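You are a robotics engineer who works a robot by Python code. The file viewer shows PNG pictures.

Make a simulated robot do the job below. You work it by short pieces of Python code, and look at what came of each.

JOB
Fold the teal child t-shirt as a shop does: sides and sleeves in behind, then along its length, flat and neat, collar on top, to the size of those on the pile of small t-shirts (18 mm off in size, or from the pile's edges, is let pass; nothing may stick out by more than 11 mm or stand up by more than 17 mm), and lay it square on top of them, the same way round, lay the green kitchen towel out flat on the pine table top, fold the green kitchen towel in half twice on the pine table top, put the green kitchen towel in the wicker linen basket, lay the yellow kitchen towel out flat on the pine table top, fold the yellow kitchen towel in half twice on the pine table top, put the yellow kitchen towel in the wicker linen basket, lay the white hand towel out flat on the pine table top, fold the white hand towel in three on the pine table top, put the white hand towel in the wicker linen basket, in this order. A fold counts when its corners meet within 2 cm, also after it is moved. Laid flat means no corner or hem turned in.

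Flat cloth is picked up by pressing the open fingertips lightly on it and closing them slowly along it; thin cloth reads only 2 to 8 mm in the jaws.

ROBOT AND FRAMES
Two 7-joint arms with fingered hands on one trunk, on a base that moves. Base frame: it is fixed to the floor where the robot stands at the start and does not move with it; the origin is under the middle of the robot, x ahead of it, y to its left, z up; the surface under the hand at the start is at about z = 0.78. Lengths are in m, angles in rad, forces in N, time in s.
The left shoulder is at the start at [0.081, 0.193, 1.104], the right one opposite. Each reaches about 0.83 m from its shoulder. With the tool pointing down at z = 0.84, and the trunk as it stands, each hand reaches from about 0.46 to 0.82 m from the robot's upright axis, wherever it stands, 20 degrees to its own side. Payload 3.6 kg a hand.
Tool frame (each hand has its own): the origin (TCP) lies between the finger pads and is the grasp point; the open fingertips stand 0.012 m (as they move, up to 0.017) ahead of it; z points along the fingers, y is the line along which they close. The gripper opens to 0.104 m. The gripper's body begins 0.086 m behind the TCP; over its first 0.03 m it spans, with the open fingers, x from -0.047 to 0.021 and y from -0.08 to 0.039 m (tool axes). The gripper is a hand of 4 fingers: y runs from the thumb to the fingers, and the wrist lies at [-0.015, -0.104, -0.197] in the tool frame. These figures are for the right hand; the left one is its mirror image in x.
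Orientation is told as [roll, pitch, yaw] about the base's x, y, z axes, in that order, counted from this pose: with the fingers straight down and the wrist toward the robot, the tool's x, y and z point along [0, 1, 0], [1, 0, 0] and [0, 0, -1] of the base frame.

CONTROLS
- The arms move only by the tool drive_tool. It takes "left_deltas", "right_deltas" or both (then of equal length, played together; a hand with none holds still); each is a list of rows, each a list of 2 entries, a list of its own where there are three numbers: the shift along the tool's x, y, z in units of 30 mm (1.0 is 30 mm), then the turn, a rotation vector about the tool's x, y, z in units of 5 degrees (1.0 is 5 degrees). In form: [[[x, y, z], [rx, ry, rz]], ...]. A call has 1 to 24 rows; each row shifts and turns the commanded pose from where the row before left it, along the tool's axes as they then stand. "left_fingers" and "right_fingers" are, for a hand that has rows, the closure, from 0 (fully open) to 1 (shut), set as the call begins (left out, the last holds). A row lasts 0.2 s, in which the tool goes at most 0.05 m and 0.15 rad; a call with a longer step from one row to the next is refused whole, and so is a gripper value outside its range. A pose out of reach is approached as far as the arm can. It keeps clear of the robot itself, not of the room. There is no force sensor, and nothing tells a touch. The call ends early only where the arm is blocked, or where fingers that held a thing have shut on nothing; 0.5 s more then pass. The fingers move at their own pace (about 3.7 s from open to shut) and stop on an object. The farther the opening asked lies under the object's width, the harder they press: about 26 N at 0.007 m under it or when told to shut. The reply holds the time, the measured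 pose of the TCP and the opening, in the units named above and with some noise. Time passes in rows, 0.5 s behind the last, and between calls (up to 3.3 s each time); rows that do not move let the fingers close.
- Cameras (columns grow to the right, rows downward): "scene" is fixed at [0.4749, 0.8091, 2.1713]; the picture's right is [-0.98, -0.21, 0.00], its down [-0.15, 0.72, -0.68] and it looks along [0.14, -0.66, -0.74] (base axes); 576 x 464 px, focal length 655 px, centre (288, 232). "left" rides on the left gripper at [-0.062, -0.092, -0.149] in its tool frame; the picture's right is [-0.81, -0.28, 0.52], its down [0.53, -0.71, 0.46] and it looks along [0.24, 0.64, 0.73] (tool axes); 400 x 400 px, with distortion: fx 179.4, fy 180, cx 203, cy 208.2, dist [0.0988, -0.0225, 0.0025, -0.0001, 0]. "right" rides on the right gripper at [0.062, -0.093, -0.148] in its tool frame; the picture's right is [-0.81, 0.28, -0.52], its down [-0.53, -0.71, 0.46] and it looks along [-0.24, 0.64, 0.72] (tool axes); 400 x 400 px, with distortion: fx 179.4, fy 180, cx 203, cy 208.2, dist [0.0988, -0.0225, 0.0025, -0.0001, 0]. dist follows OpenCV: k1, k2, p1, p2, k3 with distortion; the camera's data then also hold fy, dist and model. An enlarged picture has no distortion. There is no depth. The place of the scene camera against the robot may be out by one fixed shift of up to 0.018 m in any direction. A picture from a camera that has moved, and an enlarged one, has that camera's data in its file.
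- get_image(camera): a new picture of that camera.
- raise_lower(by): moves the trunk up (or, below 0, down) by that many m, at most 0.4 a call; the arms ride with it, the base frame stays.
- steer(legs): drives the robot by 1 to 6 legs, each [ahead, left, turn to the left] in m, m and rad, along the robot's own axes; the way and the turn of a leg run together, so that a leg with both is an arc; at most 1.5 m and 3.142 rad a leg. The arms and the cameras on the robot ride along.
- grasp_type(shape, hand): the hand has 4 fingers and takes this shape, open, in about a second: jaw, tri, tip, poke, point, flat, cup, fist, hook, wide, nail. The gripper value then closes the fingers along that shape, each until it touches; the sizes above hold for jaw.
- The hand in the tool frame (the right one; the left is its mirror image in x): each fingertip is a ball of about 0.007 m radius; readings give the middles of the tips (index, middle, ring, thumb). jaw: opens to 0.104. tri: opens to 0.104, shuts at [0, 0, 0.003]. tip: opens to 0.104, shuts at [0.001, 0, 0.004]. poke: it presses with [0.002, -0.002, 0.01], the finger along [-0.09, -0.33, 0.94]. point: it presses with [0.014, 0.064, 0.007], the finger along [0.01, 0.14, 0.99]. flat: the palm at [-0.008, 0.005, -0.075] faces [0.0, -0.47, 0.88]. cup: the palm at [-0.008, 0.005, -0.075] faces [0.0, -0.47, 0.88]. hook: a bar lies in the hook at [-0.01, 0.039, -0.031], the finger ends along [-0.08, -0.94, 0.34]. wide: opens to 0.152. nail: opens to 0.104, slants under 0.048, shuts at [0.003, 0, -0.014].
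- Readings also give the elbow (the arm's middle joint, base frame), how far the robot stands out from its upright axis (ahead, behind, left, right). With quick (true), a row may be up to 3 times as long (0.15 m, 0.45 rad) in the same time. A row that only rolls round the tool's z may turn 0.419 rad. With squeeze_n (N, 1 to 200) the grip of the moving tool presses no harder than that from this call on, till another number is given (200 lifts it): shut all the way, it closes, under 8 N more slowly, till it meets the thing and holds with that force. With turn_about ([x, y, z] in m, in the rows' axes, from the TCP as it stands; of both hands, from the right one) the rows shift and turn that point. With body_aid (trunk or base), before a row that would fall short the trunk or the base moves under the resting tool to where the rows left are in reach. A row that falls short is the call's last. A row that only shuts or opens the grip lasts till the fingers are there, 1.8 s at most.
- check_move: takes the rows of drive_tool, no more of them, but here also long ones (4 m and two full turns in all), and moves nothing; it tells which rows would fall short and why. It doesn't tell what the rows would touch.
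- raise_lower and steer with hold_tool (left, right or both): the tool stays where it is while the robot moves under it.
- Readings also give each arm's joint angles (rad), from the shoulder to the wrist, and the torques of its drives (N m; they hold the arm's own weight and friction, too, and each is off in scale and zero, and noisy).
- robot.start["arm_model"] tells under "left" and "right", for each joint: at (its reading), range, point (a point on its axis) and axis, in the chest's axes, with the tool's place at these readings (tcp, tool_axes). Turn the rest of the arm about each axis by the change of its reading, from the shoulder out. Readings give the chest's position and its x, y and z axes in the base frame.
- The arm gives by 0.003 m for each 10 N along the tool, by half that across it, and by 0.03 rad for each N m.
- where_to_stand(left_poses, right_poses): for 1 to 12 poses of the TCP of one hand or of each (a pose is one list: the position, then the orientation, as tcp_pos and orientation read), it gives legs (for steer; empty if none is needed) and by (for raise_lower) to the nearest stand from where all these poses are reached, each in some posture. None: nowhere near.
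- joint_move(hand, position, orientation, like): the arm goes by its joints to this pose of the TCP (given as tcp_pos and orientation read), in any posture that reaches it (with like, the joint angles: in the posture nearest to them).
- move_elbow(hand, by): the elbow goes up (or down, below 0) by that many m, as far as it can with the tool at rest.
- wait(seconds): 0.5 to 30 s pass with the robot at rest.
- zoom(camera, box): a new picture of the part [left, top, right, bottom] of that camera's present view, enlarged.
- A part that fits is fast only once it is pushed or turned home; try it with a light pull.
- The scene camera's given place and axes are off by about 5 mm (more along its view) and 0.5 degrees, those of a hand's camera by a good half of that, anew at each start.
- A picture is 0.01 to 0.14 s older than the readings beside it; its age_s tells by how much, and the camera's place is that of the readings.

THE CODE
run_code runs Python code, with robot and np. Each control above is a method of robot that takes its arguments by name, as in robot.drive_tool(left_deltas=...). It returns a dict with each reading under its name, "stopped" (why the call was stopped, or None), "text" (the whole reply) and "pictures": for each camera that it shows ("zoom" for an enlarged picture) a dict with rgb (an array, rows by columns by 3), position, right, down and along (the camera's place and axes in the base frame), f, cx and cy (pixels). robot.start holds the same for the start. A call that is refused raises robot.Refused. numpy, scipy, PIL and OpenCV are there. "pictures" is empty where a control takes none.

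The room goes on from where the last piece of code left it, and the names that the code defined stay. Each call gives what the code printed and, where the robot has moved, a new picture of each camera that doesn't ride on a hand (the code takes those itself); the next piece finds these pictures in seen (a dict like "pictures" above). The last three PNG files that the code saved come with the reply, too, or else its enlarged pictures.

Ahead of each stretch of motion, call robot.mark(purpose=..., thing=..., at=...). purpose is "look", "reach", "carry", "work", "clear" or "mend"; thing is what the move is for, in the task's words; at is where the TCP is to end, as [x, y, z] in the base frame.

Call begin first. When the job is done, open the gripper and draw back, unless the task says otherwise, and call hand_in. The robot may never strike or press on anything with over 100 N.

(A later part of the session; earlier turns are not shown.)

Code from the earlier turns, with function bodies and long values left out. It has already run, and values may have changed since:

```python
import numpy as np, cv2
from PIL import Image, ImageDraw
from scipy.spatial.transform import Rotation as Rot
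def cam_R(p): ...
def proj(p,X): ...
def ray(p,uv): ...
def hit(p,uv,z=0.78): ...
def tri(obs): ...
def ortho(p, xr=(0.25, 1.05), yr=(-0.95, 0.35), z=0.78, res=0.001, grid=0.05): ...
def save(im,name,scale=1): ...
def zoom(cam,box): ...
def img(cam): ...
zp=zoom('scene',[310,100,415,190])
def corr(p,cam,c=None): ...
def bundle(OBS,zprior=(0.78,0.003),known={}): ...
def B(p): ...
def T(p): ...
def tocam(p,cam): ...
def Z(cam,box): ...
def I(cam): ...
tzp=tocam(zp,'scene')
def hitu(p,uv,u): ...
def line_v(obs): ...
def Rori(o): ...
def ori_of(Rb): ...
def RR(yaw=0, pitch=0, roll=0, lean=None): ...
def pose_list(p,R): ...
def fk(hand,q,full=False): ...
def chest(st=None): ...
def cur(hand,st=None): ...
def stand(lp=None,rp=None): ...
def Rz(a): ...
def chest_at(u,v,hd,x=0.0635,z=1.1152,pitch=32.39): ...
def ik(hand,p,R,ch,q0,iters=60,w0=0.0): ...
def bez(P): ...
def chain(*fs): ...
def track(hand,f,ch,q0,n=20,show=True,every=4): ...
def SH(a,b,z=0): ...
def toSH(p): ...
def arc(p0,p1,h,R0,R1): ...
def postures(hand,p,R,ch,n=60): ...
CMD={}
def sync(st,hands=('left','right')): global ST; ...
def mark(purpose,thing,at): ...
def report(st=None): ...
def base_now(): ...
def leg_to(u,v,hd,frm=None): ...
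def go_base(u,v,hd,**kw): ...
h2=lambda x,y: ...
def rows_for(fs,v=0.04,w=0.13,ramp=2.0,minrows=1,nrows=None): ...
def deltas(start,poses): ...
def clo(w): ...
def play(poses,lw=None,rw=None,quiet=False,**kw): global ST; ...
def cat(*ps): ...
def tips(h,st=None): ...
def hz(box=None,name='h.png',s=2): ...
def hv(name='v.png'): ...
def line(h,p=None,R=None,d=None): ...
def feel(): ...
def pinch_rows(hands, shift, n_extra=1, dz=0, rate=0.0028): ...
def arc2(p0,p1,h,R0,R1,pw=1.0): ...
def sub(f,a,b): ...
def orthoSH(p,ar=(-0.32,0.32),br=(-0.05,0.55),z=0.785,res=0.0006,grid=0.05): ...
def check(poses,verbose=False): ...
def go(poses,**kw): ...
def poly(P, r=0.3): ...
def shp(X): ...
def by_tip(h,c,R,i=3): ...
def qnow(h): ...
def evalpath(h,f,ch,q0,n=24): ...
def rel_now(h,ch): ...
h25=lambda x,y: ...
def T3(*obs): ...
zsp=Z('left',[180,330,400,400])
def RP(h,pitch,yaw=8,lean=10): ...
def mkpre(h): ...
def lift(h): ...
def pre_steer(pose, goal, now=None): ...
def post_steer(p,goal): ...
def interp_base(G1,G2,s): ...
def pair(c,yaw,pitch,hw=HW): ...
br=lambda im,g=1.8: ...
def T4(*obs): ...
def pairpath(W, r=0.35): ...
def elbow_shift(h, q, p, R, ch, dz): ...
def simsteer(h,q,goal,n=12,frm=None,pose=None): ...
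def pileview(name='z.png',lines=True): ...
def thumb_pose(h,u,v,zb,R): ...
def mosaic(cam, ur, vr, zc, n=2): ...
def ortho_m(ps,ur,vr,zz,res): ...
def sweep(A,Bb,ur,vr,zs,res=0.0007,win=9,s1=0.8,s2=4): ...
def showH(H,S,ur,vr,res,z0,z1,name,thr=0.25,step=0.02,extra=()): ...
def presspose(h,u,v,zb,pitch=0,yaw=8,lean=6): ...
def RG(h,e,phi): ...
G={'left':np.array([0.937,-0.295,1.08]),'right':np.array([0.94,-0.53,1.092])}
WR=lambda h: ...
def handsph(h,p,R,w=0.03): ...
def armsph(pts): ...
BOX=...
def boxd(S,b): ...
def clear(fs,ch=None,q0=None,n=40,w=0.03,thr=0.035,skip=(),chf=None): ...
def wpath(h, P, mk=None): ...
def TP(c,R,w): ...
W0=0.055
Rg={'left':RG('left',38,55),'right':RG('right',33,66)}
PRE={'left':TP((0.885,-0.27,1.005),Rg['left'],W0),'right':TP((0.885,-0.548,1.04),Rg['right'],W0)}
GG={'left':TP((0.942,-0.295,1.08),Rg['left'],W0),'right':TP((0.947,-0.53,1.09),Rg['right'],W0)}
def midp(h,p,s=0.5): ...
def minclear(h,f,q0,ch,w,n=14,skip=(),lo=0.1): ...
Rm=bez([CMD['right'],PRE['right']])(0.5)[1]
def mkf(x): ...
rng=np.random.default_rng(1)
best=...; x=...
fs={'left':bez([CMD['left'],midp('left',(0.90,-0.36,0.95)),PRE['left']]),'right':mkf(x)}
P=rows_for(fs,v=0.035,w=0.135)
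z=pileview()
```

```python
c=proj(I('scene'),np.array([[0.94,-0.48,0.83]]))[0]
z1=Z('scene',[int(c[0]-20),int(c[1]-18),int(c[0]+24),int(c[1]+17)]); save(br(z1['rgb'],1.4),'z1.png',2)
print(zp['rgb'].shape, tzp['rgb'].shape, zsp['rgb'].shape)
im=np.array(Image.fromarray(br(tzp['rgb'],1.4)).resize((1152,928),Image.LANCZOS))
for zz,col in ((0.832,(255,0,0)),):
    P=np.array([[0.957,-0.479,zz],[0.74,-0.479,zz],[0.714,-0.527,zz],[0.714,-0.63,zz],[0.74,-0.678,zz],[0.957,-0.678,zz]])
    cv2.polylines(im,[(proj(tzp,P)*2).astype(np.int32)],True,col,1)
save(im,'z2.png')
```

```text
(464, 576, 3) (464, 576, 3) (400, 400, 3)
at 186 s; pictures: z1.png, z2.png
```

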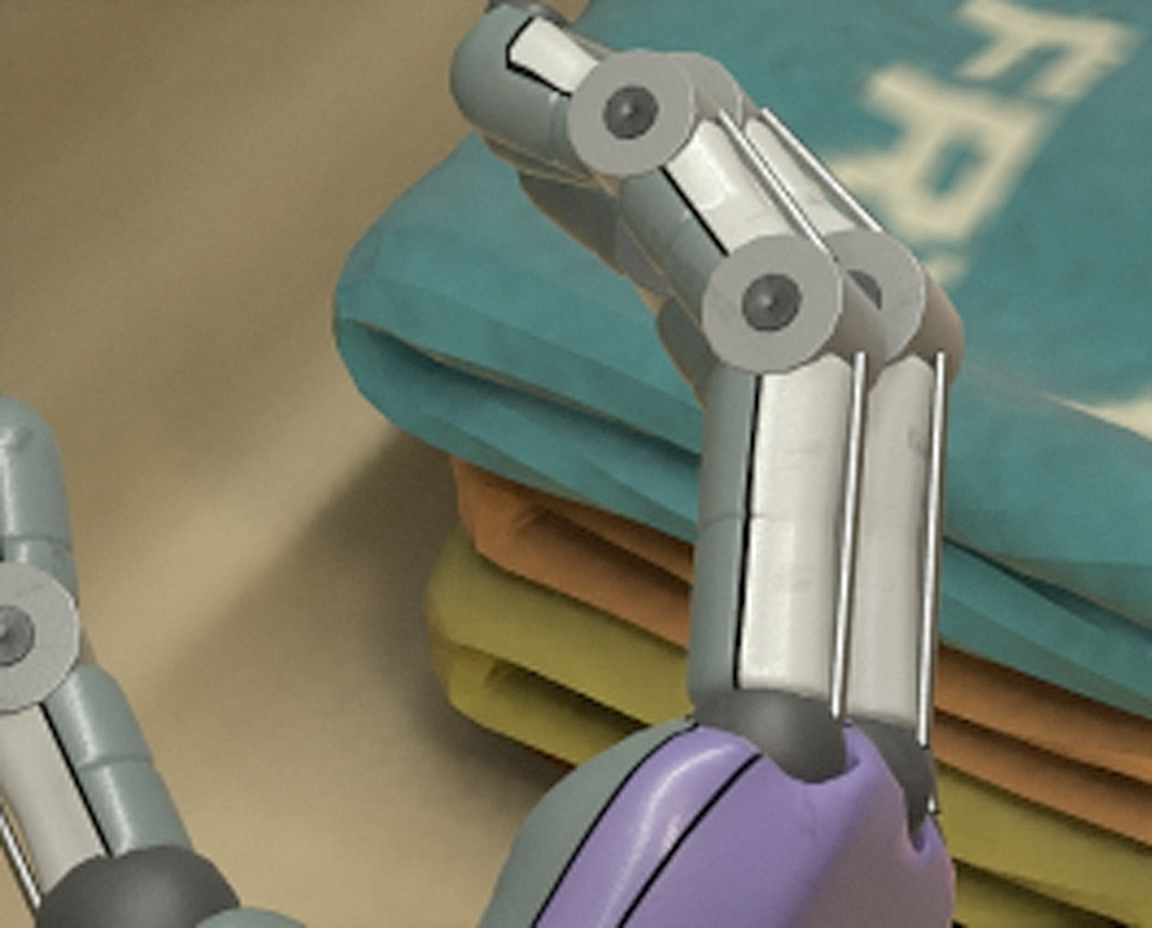

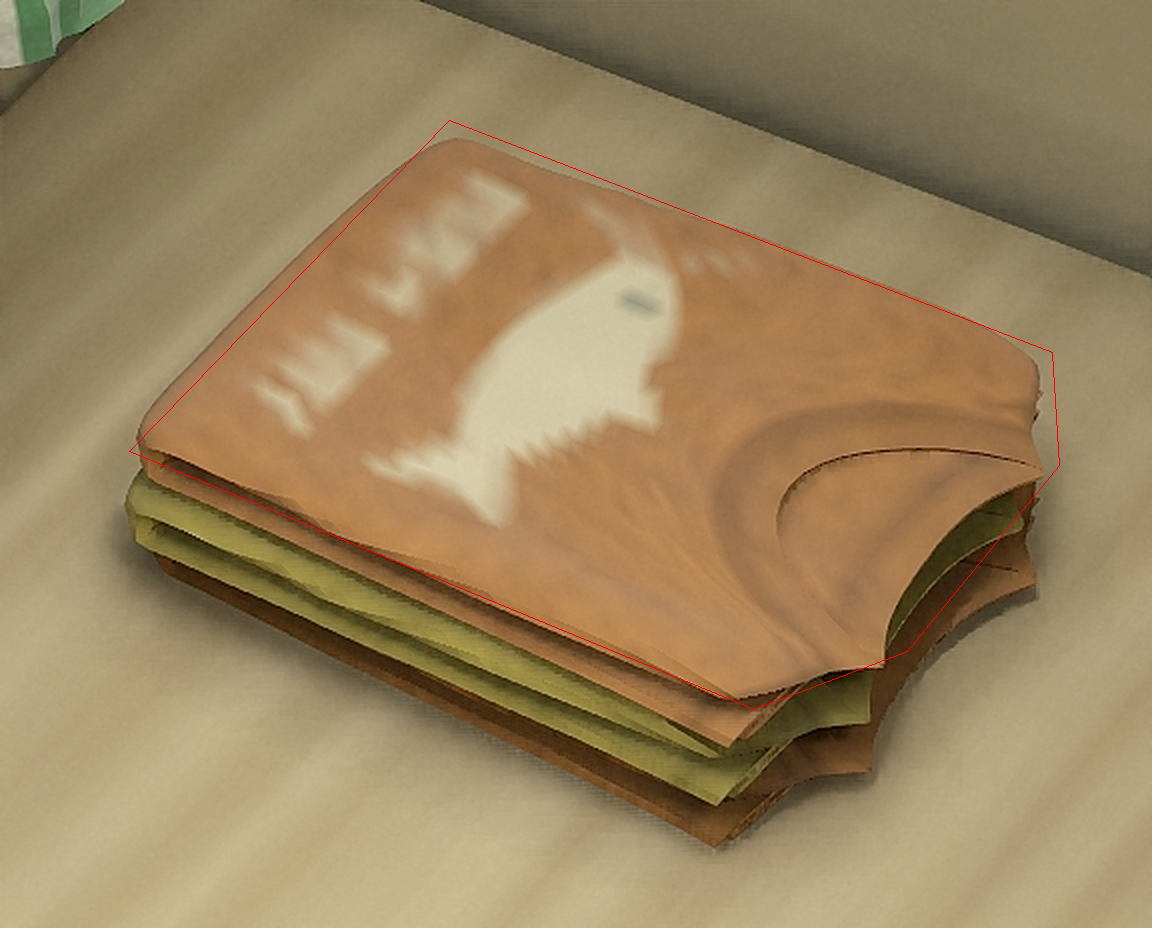

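```python
def hh(p,pts,zz): return {k:hit(p,[(x/2,y/2)],zz)[0][:2].round(4).tolist() for k,(x,y) in pts.items()}
for zz in (0.822,0.828,0.834):
    print('pile',zz,hh(tzp,{'Lt':(884,668),'Rt':(1043,472),'f1':(150,410),'f2':(250,305),'f3':(345,215),'f4':(420,150)},zz))
print('pile hemL',hh(tzp,{'h':(735,742)},0.816),'bottom',hh(tzp,{'Lt':(872,770),'Rt':(1036,585),'hem':(716,848),'f':(158,566)},0.786))
for zz in (0.839,0.85,0.856):
    print('teal',zz,hh(z,{'Lt':(784,766),'Rt':(947,571),'f1':(45,503),'f2':(170,358),'f3':(270,270),'f4':(318,207),'hem':(605,797)},zz))
```

```text
pile 0.822 {'Lt': [0.7206, -0.5273], 'Rt': [0.7212, -0.6358], 'f1': [0.9681, -0.5099], 'f2': [0.9686, -0.5719], 'f3': [0.9665, -0.6283], 'f4': [0.9632, -0.6712]}
pile 0.828 {'Lt': [0.7181, -0.5208], 'Rt': [0.7186, -0.6288], 'f1': [0.9645, -0.5035], 'f2': [0.965, -0.5652], 'f3': [0.9629, -0.6214], 'f4': [0.9597, -0.6641]}
pile 0.834 {'Lt': [0.7155, -0.5144], 'Rt': [0.7161, -0.6219], 'f1': [0.9609, -0.4972], 'f2': [0.9613, -0.5586], 'f3': [0.9593, -0.6145], 'f4': [0.9561, -0.657]}
pile hemL {'h': [0.7451, -0.4797]} bottom {'Lt': [0.7174, -0.5223], 'Rt': [0.7138, -0.6268], 'hem': [0.7407, -0.4657], 'f': [0.948, -0.4843]}
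teal 0.839 {'Lt': [0.7102, -0.5138], 'Rt': [0.7093, -0.6301], 'f1': [0.9764, -0.4972], 'f2': [0.9814, -0.5872], 'f3': [0.9776, -0.6486], 'f4': [0.9817, -0.6893], 'hem': [0.7509, -0.4694]}
teal 0.85 {'Lt': [0.7056, -0.5018], 'Rt': [0.7047, -0.6172], 'f1': [0.9696, -0.4854], 'f2': [0.9746, -0.5746], 'f3': [0.9708, -0.6356], 'f4': [0.9749, -0.6759], 'hem': [0.746, -0.4578]}
teal 0.856 {'Lt': [0.703, -0.4953], 'Rt': [0.7022, -0.6101], 'f1': [0.9659, -0.479], 'f2': [0.9708, -0.5678], 'f3': [0.9671, -0.6284], 'f4': [0.9711, -0.6686], 'hem': [0.7433, -0.4515]}
at 186 s; pictures: none, as the robot has not moved
```

```python
o1=ortho(tzp,(0.68,1.0),(-0.71,-0.45),0.830,0.0004,0.02); o2=ortho(z,(0.68,1.0),(-0.71,-0.45),0.858,0.0004,0.02)
save(np.hstack([br(o1,1.3),br(o2,1.3)]),'o.png')
za=Z('left',[330,0,400,110]); save(br(za['rgb'],1.6),'h.png',2)
```

```text
at 186 s; pictures: o.png, h.png
```

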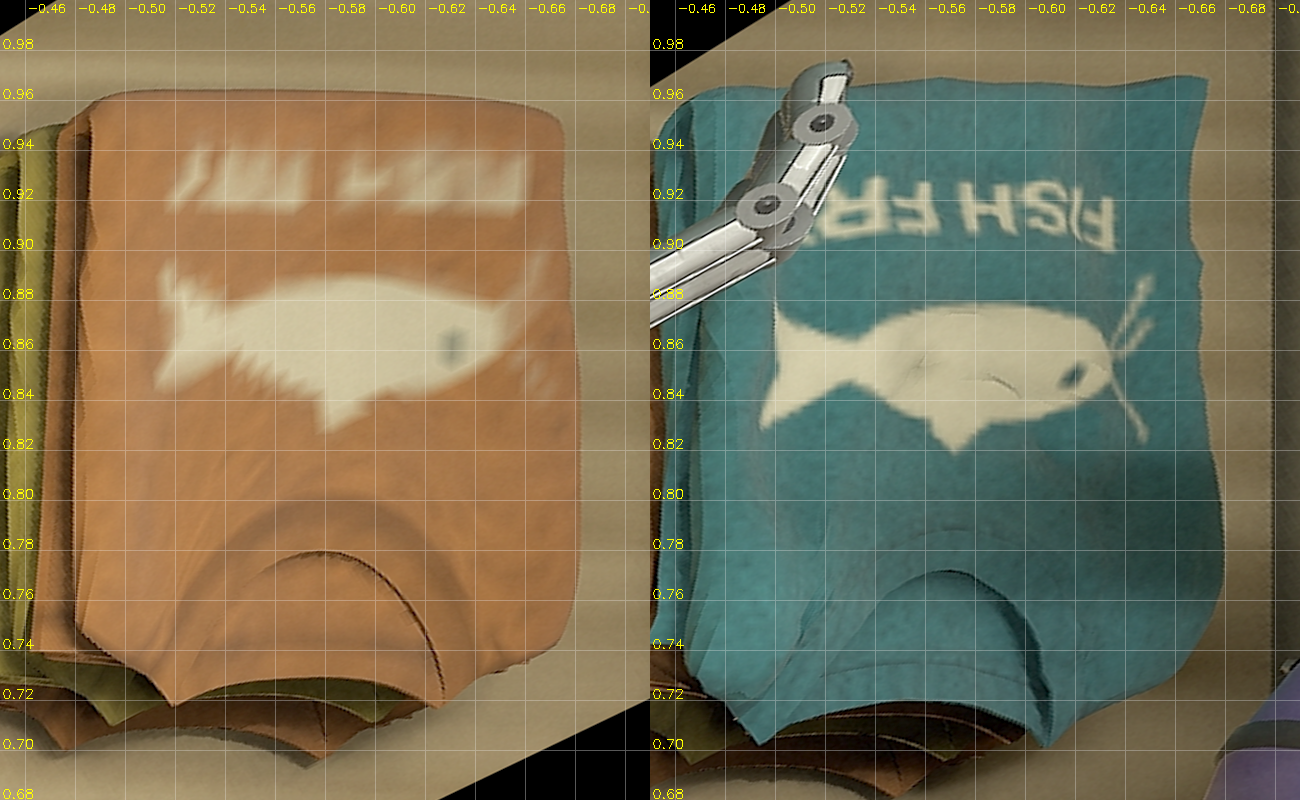

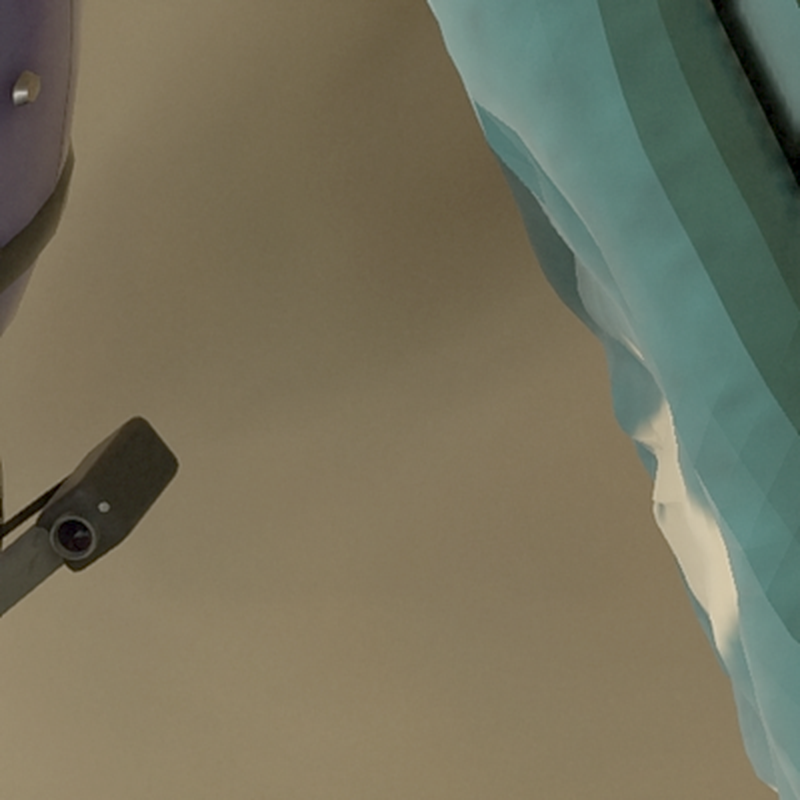

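```python
zref=z
RO={h:(np.array([0.938,-0.578+s_*0.066,0.888]),RP(h,3,8,6)) for h,s_ in(('left',1),('right',-1))}
def mid2(h,p,A_,B_,s=0.5): return (np.array(p),bez([A_,B_])(s)[1])
fs={'left':bez([CMD['left'],mid2('left',(0.93,-0.40,0.93),CMD['left'],RO['left']),RO['left']]),
    'right':bez([CMD['right'],mid2('right',(0.90,-0.58,0.96),CMD['right'],RO['right'],0.7),RO['right']])}
q1=clear(fs,w=0.02,thr=0.04)
P=rows_for(fs,v=0.035,w=0.135); print(len(P['left']),check(P))
```

```text
left err 0.0 margin 0.39 (0.0, 3) q [ 1.93  0.03 -1.31  1.09  0.65 -1.36  1.25] el [ 0.73 -0.19  1.05] | pile 0.009@1.00#1, green 0.011@1.00#11
right err 0.0 margin 0.45 (0.0, 6) q [ 1.64  0.27 -0.24  0.93  0.72 -1.36 -0.37] el [ 0.57 -0.6   0.99] | table 0.017@0.25#16, pile 0.009@1.00#1, green 0.020@0.28#2
  arms apart 0.010@1.00 #12 #12
21 True
at 186 s; pictures: scene
```

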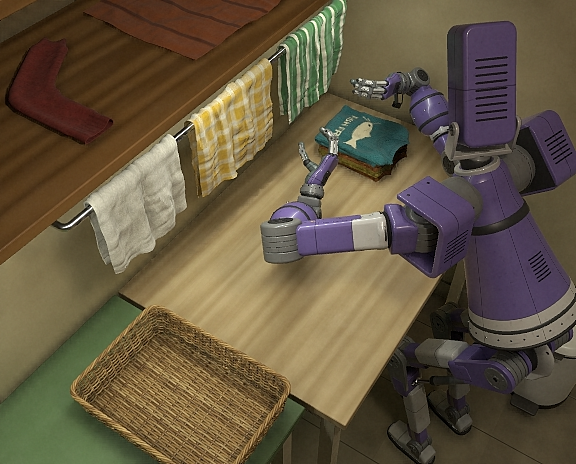

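```python
RO={h:(np.array([0.936,-0.578+s_*0.068,0.884]),RP(h,4,8,8)) for h,s_ in(('left',1),('right',-1))}
Rm=bez([CMD['right'],RO['right']])(0.5)[1]
def mkf(x): return bez([CMD['right'],(x[:3],Rot.from_rotvec(x[3:]).as_matrix()@Rm),RO['right']])
x=np.array([0.84,-0.57,0.97,-0.3,0.6,0.3]); 
def cost(x):
    q,W,M,Ms,out=evalpath('right',mkf(x),chest(),qnow('right'),14)
    D=min(boxd(np.vstack([handsph('right',o[2],o[3],0.03),armsph(o[1])]),bx).min() for o in out[1:-3] for k,bx in BOX.items())
    return min(D,0.04)-5*W-0.1*max(0,0.15-M)-0.003*np.linalg.norm(x[3:])
best=cost(x)
for it in range(80):
    y=x+rng.normal(size=6)*[0.015,0.015,0.015,0.1,0.1,0.1]; c=cost(y)
    if c>best: best=c;x=y
print(best,x.round(3))
fs={'left':bez([CMD['left'],mid2('left',(0.92,-0.39,0.93),CMD['left'],RO['left']),RO['left']]),'right':mkf(x)}
q1=clear(fs,w=0.02,thr=0.04)
P=rows_for(fs,v=0.035,w=0.135); print(len(P['left']),check(P))
```

```text
0.03636791469505926 [ 0.828 -0.637  1.012 -0.345  0.725 -0.059]
left err 0.0 margin 0.39 (0.0, 3) q [ 1.91  0.07 -1.32  1.16  0.64 -1.33  1.3 ] el [ 0.74 -0.18  1.04] | pile 0.005@1.00#1, green 0.017@1.00#11
right err 0.0 margin 0.45 (0.0, 6) q [ 1.64  0.33 -0.33  0.93  0.85 -1.31 -0.34] el [ 0.56 -0.62  0.99] | table 0.038@0.10#16, pile 0.005@1.00#1, green 0.036@0.00#3
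  arms apart 0.025@1.00 #12 #12
22 True
at 186 s; pictures: scene
```

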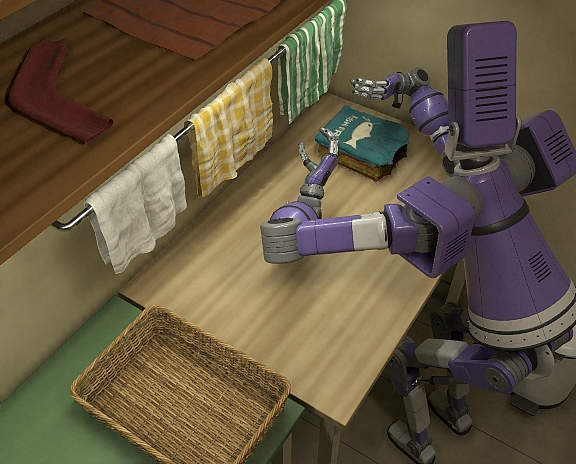

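```python
mark('mend','teal child t-shirt',(0.938,-0.578,0.859))
dn={h:bez([RO[h],(RO[h][0]+[0.002,0,-0.0255],RO[h][1])]) for h in RO}
P=rows_for({h:chain(fs[h],dn[h]) for h in fs},v=0.03,w=0.135)
P=cat(rows_for(fs,v=0.035,w=0.135),rows_for(dn,v=0.010,ramp=1))
st=go(P,lw=0.014,rw=0.014); feel()
for h in RO: print(tips(h).round(4))
a,b=hv(); z=pileview()
```

```text
l [ 0.9383 -0.5099  0.8582] d [ 0.3  0.1 -0.3] ang 0.2 w 0.0129 q [ 1.88  0.07 -1.34  1.13  0.61 -1.29  1.31] el [ 0.73 -0.18  1.03]
r [ 0.9382 -0.646   0.8579] d [ 0.2  0.  -0.6] ang 0.2 w 0.0137 q [ 1.62  0.31 -0.32  0.89  0.84 -1.26 -0.37] el [ 0.56 -0.61  0.98]
base [ 0.311 -0.236] -18.4 chest [ 0.371 -0.256  1.117] t 191.9
l tips [[-6.7, 13.3, 3.8], [10.7, 13.4, 4.7], [26.5, 14.3, -0.7], [-0.2, -15.2, 2.7]] tq [18.14, -1.68, 5.04, 2.16, -0.37, 0.39, 0.09] tipz [0.8493 0.8461 0.8494 0.8475]
r tips [[5.7, 14.2, 3.4], [-10.6, 13.5, 4.4], [-28.1, 14.7, 0.0], [0.2, -15.1, 3.1]] tq [15.2, 2.03, 2.38, 7.07, 0.45, 0.64, 0.08] tipz [0.8492 0.8461 0.8482 0.8468]
[[ 0.9506 -0.5189  0.8563]
 [ 0.9533 -0.502   0.8531]
 [ 0.9562 -0.4858  0.8564]
 [ 0.9234 -0.5084  0.8545]]
[[ 0.9516 -0.638   0.8562]
 [ 0.9533 -0.6539  0.8531]
 [ 0.9568 -0.6716  0.8552]
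 [ 0.9234 -0.6474  0.8538]]
at 192 s; pictures: scene, v.png, z.png
```

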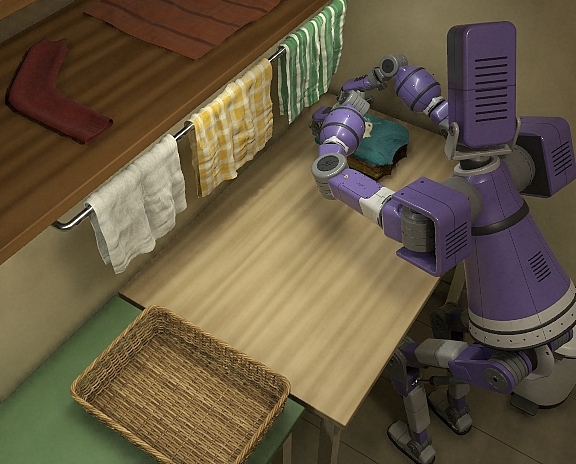

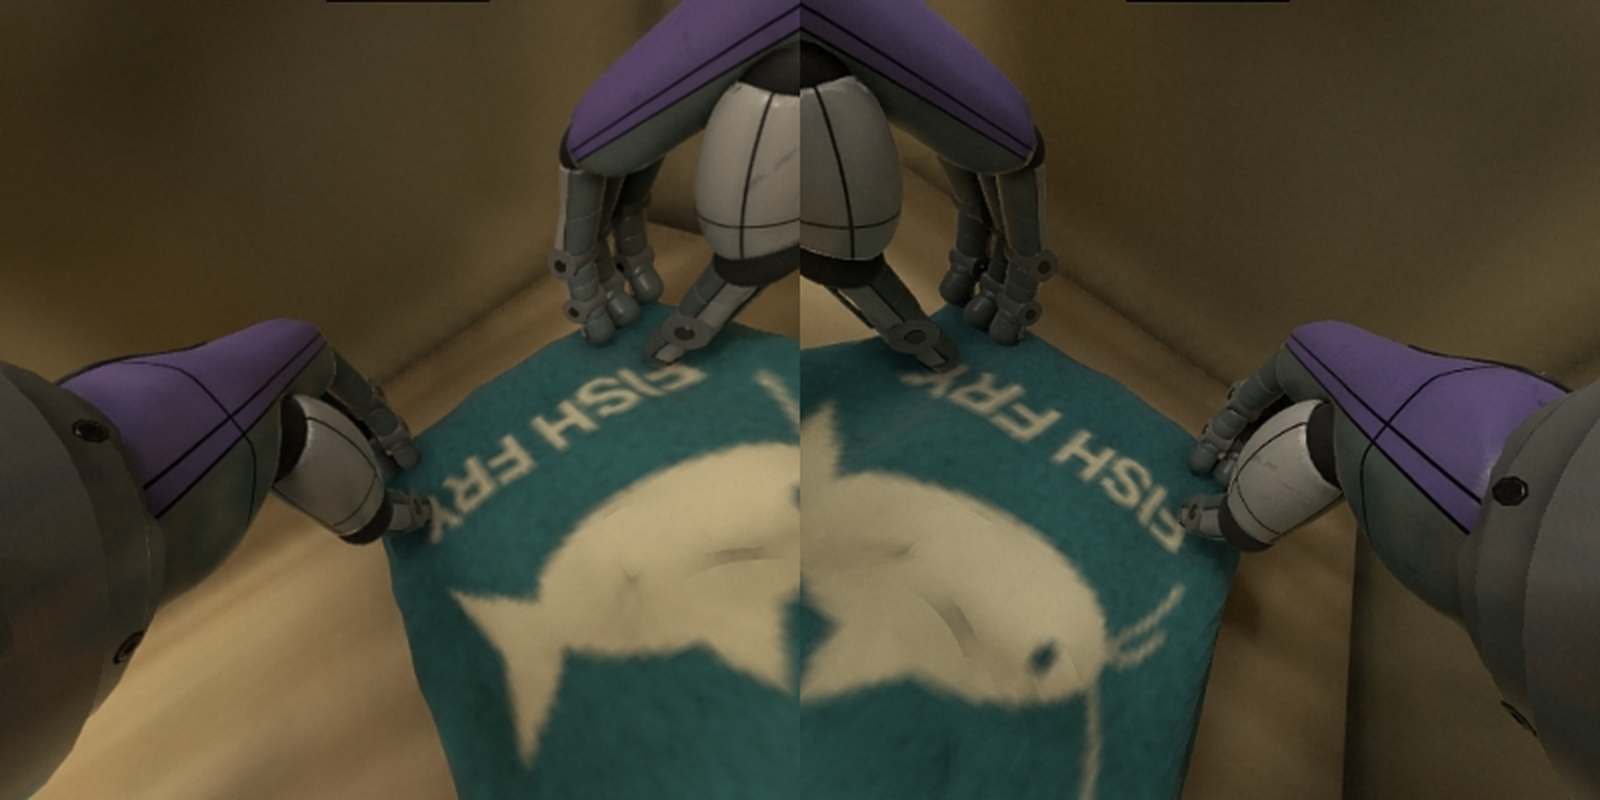

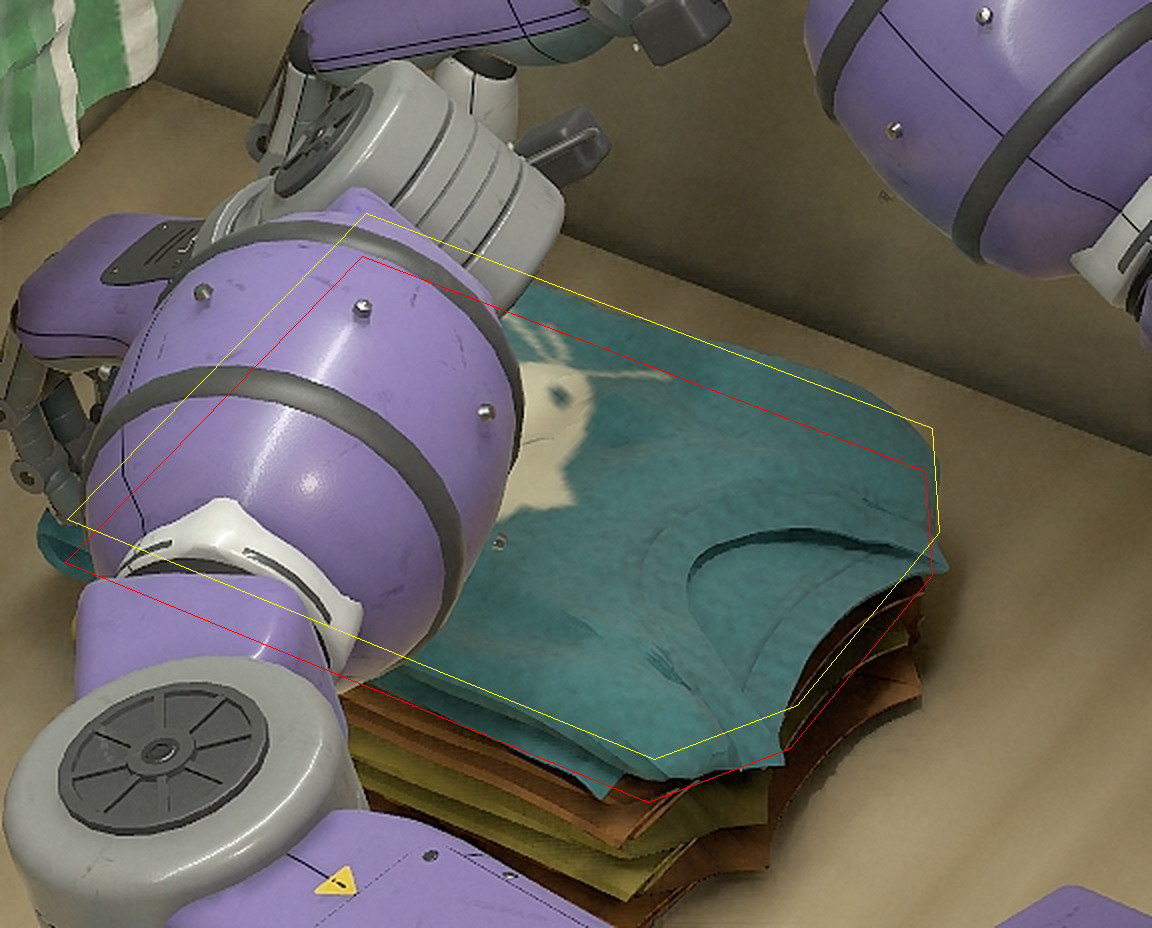

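```python
zbefore=z
fs={h:poly([CMD[h],(CMD[h][0]+[0.0005,0,-0.003],CMD[h][1]),(CMD[h][0]+[0.0085,0,-0.0035],CMD[h][1])],0.3) for h in RO}
st=go(rows_for(fs,v=0.003,ramp=1))
a,b=hv(); z=pileview()
def flow(z0,z1,pts,r=12,zz=0.845):
    g0=cv2.cvtColor(z0['rgb'],cv2.COLOR_RGB2GRAY); g1=cv2.cvtColor(z1['rgb'],cv2.COLOR_RGB2GRAY)
    for k,(x,y) in pts.items():
        x=int(x/2);y=int(y/2); t=z0['rgb'][y-r:y+r,x-r:x+r]; S=z1['rgb'][max(0,y-r-22):y+r+22,max(0,x-r-22):x+r+22]
        m=cv2.matchTemplate(S,t,cv2.TM_CCOEFF_NORMED); _,mx,_,(i,j)=cv2.minMaxLoc(m); x1=max(0,x-r-22)+i+r;y1=max(0,y-r-22)+j+r
        print(k,((hit(z1,[(x1,y1)],zz)-hit(z0,[(x,y)],zz))[0][:2]*1000).round(1),round(mx,2))
flow(zbefore,z,{'eye':(560,397),'neck':(700,565),'Ltip':(770,755),'Rtip':(935,560),'hem':(600,785),'fin':(570,498)})
```

```text
l [ 0.9469 -0.5098  0.8545] d [ 0.4  0.2 -0.5] ang 0.2 w 0.0129 q [ 1.87  0.06 -1.34  1.08  0.61 -1.25  1.28] el [ 0.73 -0.18  1.03]
r [ 0.9464 -0.6458  0.8544] d [-0.1  0.2 -0.6] ang 0.2 w 0.0137 q [ 1.65  0.29 -0.33  0.81  0.84 -1.23 -0.4 ] el [ 0.57 -0.61  0.99]
base [ 0.311 -0.236] -18.4 chest [ 0.371 -0.256  1.117] t 193.2
eye [2.8 0.5] 0.95
neck [ 1.  -0.6] 0.94
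Ltip [ 1.  -0.5] 0.95
Rtip [ 0.5 -0.9] 0.95
hem [ 1.  -0.5] 0.94
fin [ 1.6 -0.2] 1.0
at 194 s; pictures: scene, v.png, z.png
```

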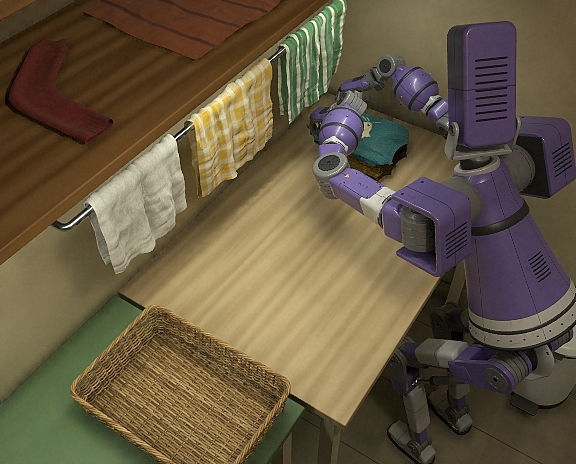

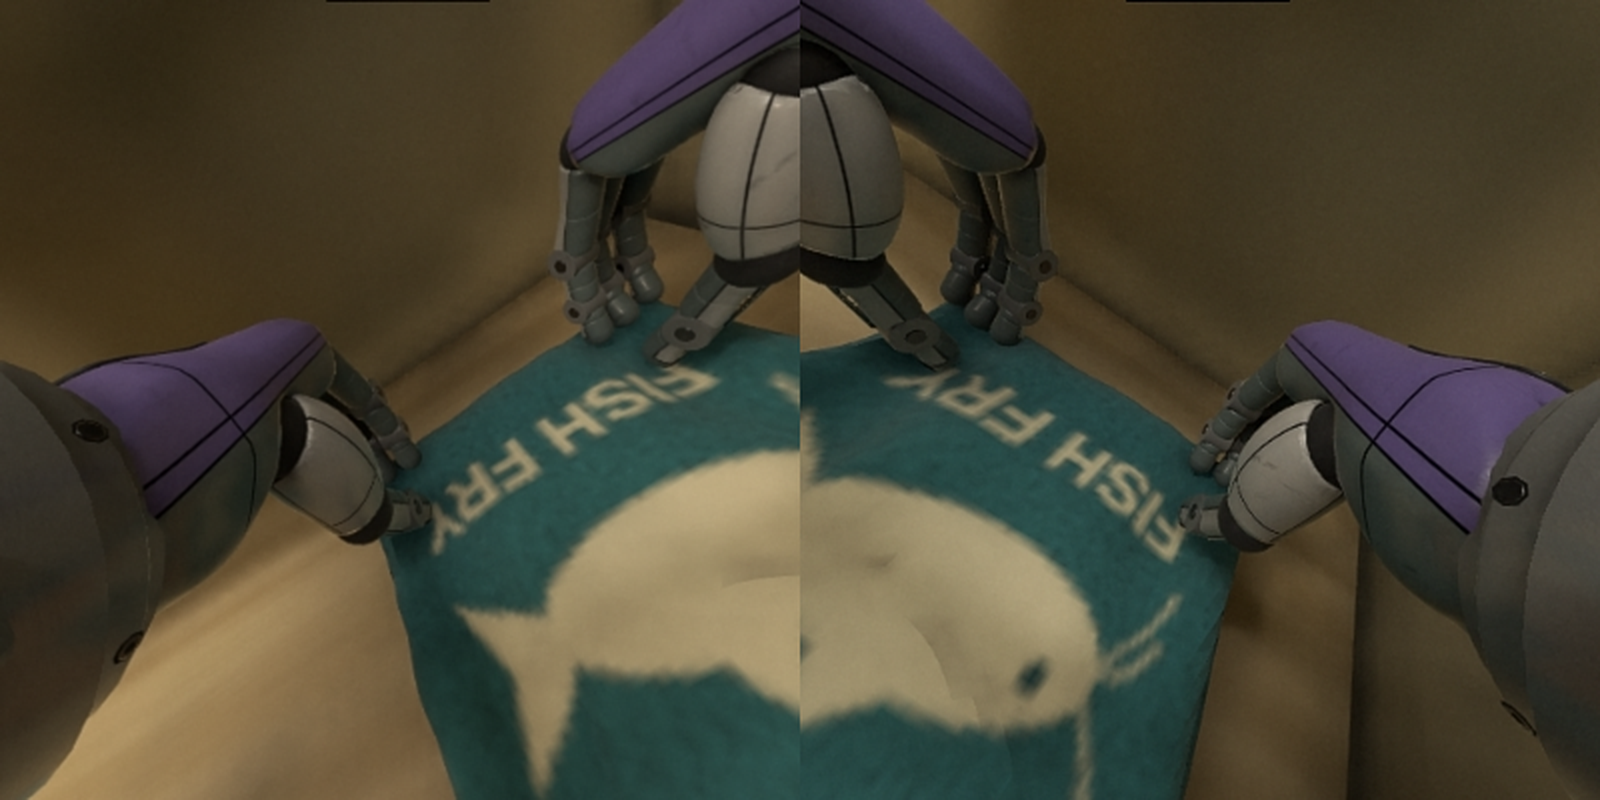

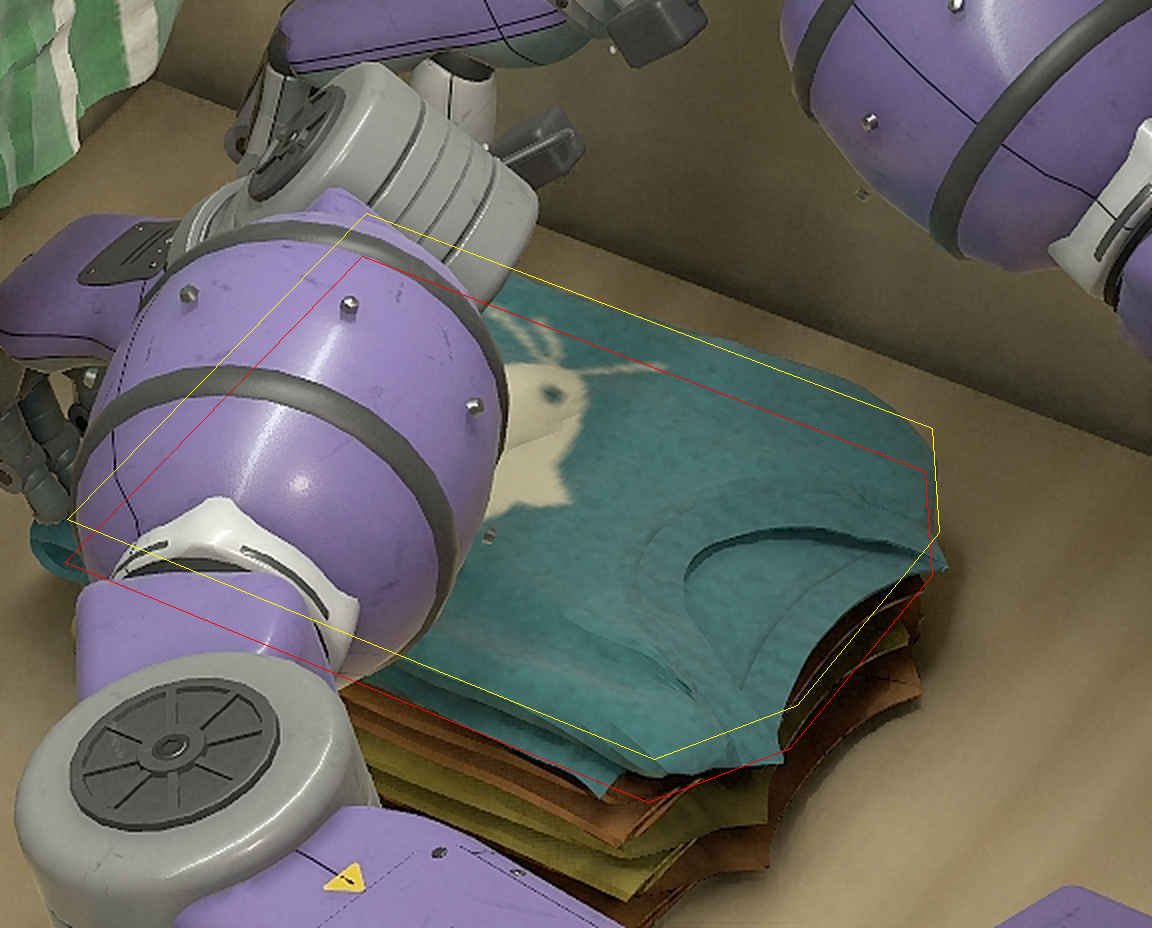

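```python
z1_=z
fs={h:line(h,d=(0.006,0,0.0)) for h in RO}
st=go(rows_for(fs,v=0.003,ramp=1))
a,b=hv(); z=pileview()
def flow(z0,z1,pts,r=12,zz=0.845,sr=24):
    for k,(x,y) in pts.items():
        x=int(x/2);y=int(y/2); t=z0['rgb'][y-r:y+r,x-r:x+r]; S=z1['rgb'][max(0,y-r-sr):y+r+sr,max(0,x-r-sr):x+r+sr]
        m=cv2.resize(cv2.matchTemplate(S,t,cv2.TM_CCOEFF_NORMED),None,fx=4,fy=4,interpolation=cv2.INTER_CUBIC); _,mx,_,(i,j)=cv2.minMaxLoc(m); x1=max(0,x-r-sr)+(i-1.5)/4+r;y1=max(0,y-r-sr)+(j-1.5)/4+r
        print(k,((hit(z1,[(x1,y1)],zz)-hit(z0,[(x,y)],zz))[0][:2]*1000).round(1),round(mx,2))
FP={'eye':(560,397),'neck':(700,565),'Ltip':(770,755),'Rtip':(935,560),'hem':(600,785),'fin':(570,498),'Lsh':(668,775),'nose':(50,540)}
flow(zbefore,z,FP)
```

```text
l [ 0.9528 -0.51    0.8549] d [ 0.3  0.  -0.1] ang 0.2 w 0.0129 q [ 1.88  0.05 -1.34  1.05  0.61 -1.24  1.27] el [ 0.73 -0.19  1.03]
r [ 0.9527 -0.6454  0.8547] d [ 0.2  0.6 -0.3] ang 0.2 w 0.0137 q [ 1.68  0.28 -0.33  0.75  0.84 -1.21 -0.43] el [ 0.57 -0.6   1.  ]
base [ 0.311 -0.236] -18.4 chest [ 0.371 -0.256  1.117] t 194.9
eye [4.8 0.1] 0.75
neck [ 1.5 -1.3] 0.95
Ltip [ 0.6 -1.4] 0.95
Rtip [ 1.1 -1.6] 0.93
hem [ 0.6 -0.9] 0.93
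fin [ 2.  -0.1] 0.99
Lsh [-0.5 -3.3] 0.92
nose [0.8 2.6] 0.94
at 195 s; pictures: scene, v.png, z.png
```

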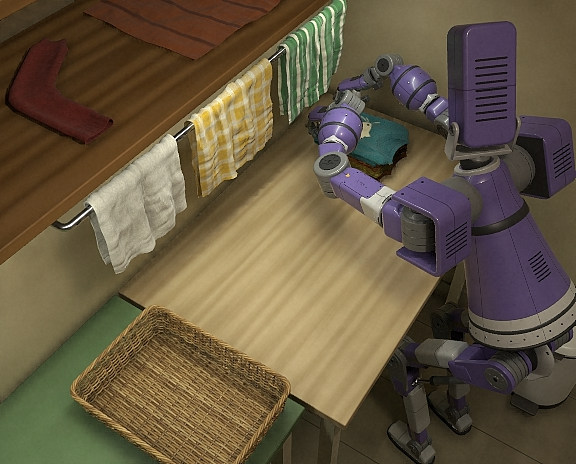

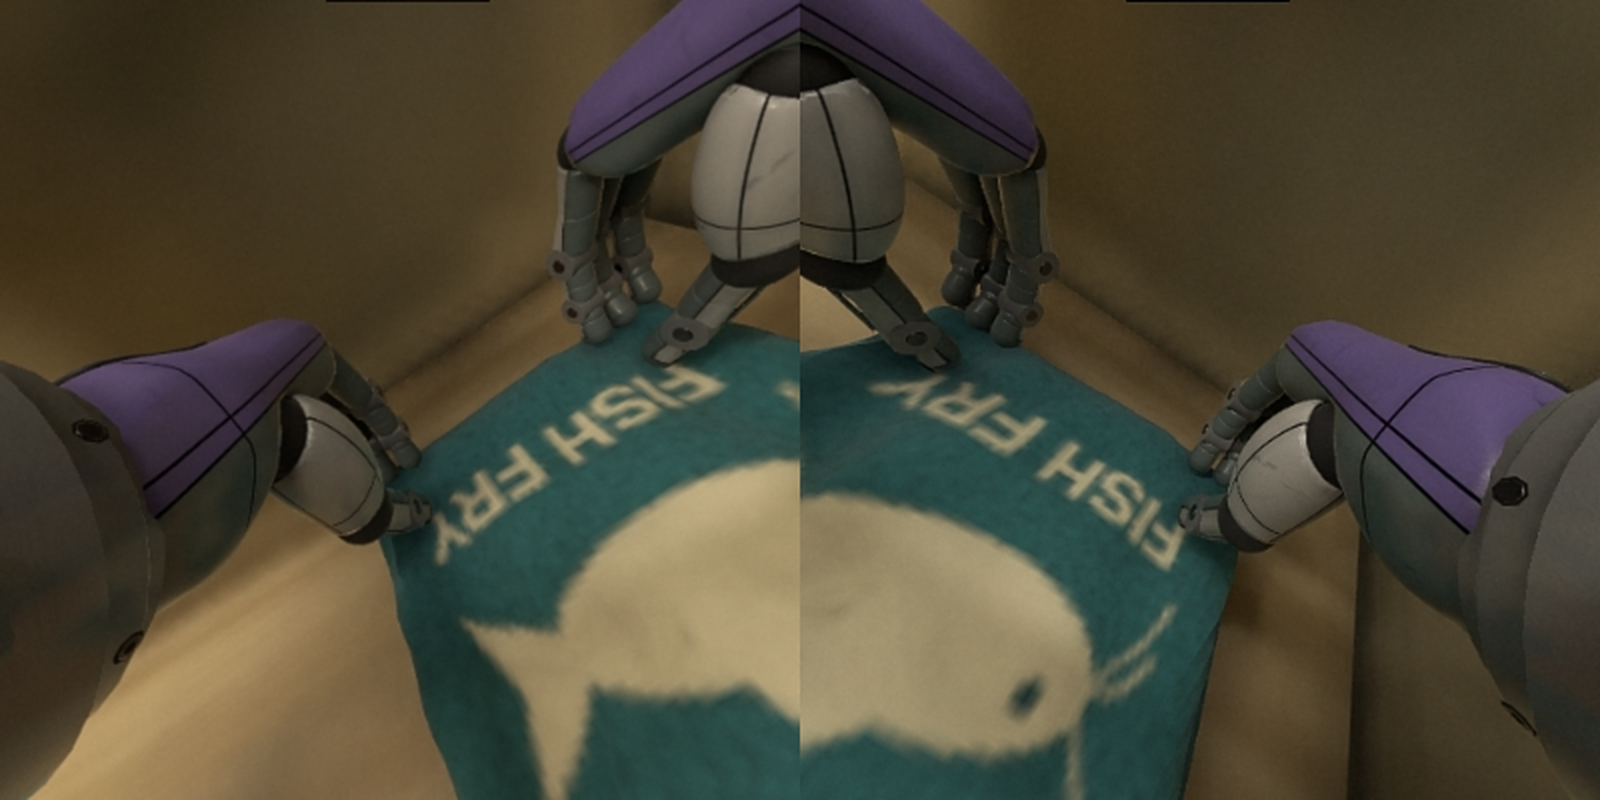

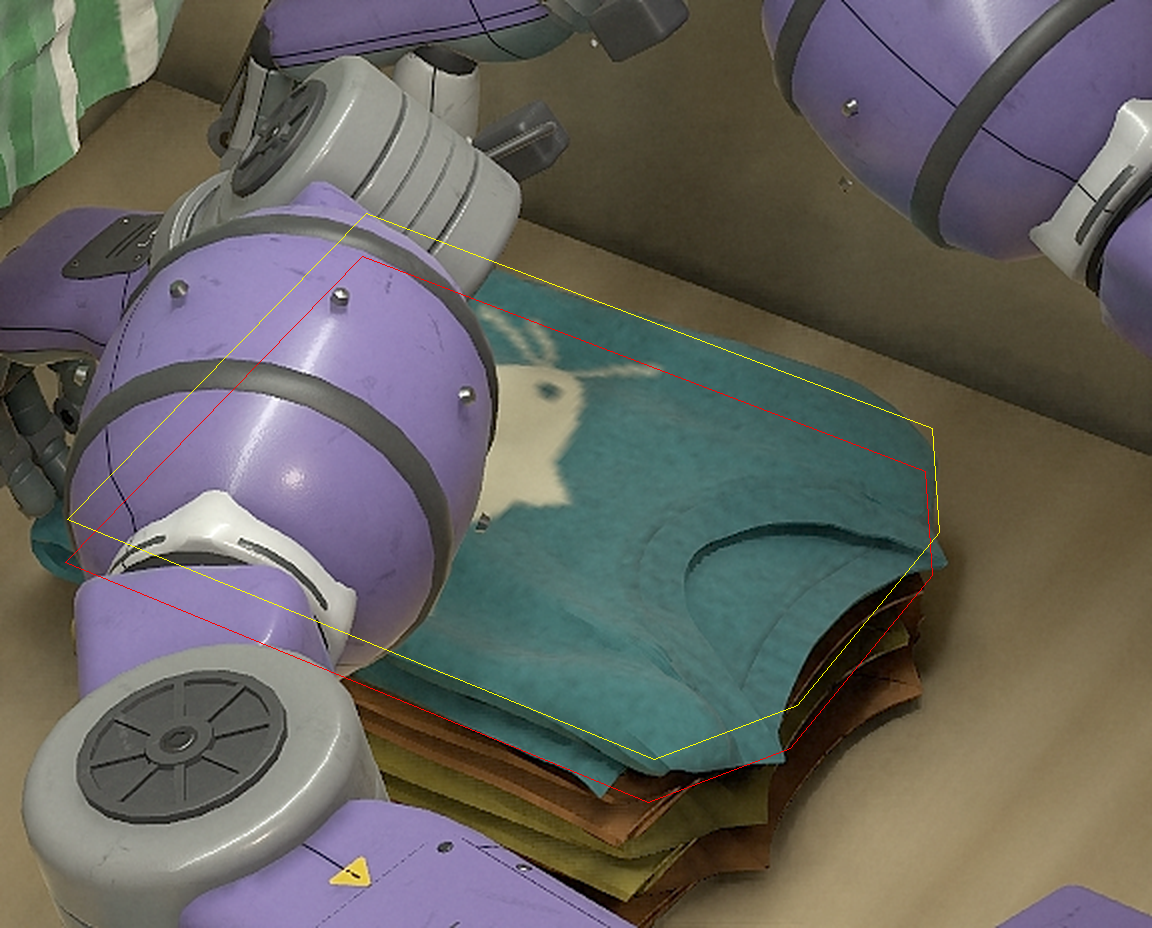

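```python
th={h:tips(h)[3] for h in RO}
def TPh(c,R,w): return (np.array(c)+R@np.array([0,w/2+0.0078,-0.003]),R)
fs={h:poly([CMD[h],TPh((th[h][0]-0.003,th[h][1],0.855),RP(h,9,8,8),0.034),TPh((th[h][0]-0.004,th[h][1],0.8435),RP(h,9,8,8),0.034)],0.4) for h in RO}
st=go(rows_for(fs,v=0.005,w=0.04,ramp=1,minrows=7),lw=0.034,rw=0.034); feel()
z2_=pileview('z0.png'); flow(zbefore,z2_,FP)
fs={h:line(h,d=(0.006,0,0.0)) for h in RO}
st=go(rows_for(fs,v=0.003,ramp=1)); feel()
a,b=hv(); z=pileview(); flow(zbefore,z,FP)
```

```text
l [ 0.9581 -0.5118  0.8499] d [ 0.4 -0.3 -0.4] ang 0.1 w 0.0324 q [ 1.86  0.05 -1.37  1.08  0.51 -1.22  1.33] el [ 0.73 -0.18  1.03]
r [ 0.9581 -0.6429  0.8501] d [ 0.3  0.8 -0.2] ang 0.2 w 0.0331 q [ 1.6   0.29 -0.3   0.84  0.86 -1.15 -0.44] el [ 0.56 -0.61  0.98]
base [ 0.311 -0.236] -18.4 chest [ 0.371 -0.256  1.117] t 196.7
l tips [[-6.1, 24.1, 3.1], [11.4, 23.7, 4.2], [28.1, 24.3, 0.5], [-0.1, -25.0, 2.9]] tq [17.9, -1.68, 4.72, 1.94, -0.39, 0.31, 0.13] tipz [0.8443 0.8412 0.843  0.8362]
r tips [[6.3, 23.9, 4.0], [-11.5, 23.9, 4.2], [-27.4, 25.2, -0.4], [0.0, -24.8, 3.8]] tq [15.44, 1.09, 2.0, 7.11, 0.42, 0.58, 0.09] tipz [0.8436 0.8413 0.8441 0.8356]
eye [4.2 0.6] 0.87
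neck [ 1.9 -1. ] 0.95
Ltip [ 1.3 -1.3] 0.94
Rtip [ 1.6 -1.2] 0.95
hem [ 1.  -0.6] 0.94
fin [ 2.6 -0. ] 1.0
Lsh [ 0.2 -2.9] 0.92
nose [-2.9  6.2] 0.92
l [ 0.9635 -0.5114  0.85  ] d [-0.2  0.1 -0.3] ang 0.1 w 0.0351 q [ 1.86  0.05 -1.36  1.05  0.52 -1.2   1.31] el [ 0.73 -0.19  1.03]
r [ 0.964  -0.6429  0.8501] d [ 0.2  0.9 -0.2] ang 0.2 w 0.0335 q [ 1.63  0.27 -0.3   0.78  0.86 -1.13 -0.46] el [ 0.57 -0.6   0.98]
base [ 0.311 -0.236] -18.4 chest [ 0.371 -0.256  1.117] t 198.0
l tips [[-6.1, 24.1, 3.1], [11.4, 23.7, 4.2], [28.1, 24.3, 0.5], [-0.4, -25.0, 2.2]] tq [18.53, -1.19, 4.69, 2.4, -0.41, 0.34, 0.11] tipz [0.8444 0.8412 0.843  0.837 ]
r tips [[6.3, 23.9, 4.0], [-11.5, 23.9, 4.2], [-27.4, 25.2, -0.4], [0.0, -24.8, 3.8]] tq [15.57, 1.4, 1.97, 7.54, 0.42, 0.64, 0.11] tipz [0.8436 0.8413 0.8441 0.8356]
eye [8.2 0.7] 0.78
neck [ 4.7 -1.7] 0.95
Ltip [ 3.9 -3.3] 0.94
Rtip [ 4.5 -3.4] 0.91
hem [ 2.9 -1.9] 0.92
fin [ 5.3 -0.2] 0.99
Lsh [ 4.2 -5.7] 0.9
nose [-1.7  9.5] 0.9
at 199 s; pictures: scene, z0.png, v.png, z.png
```

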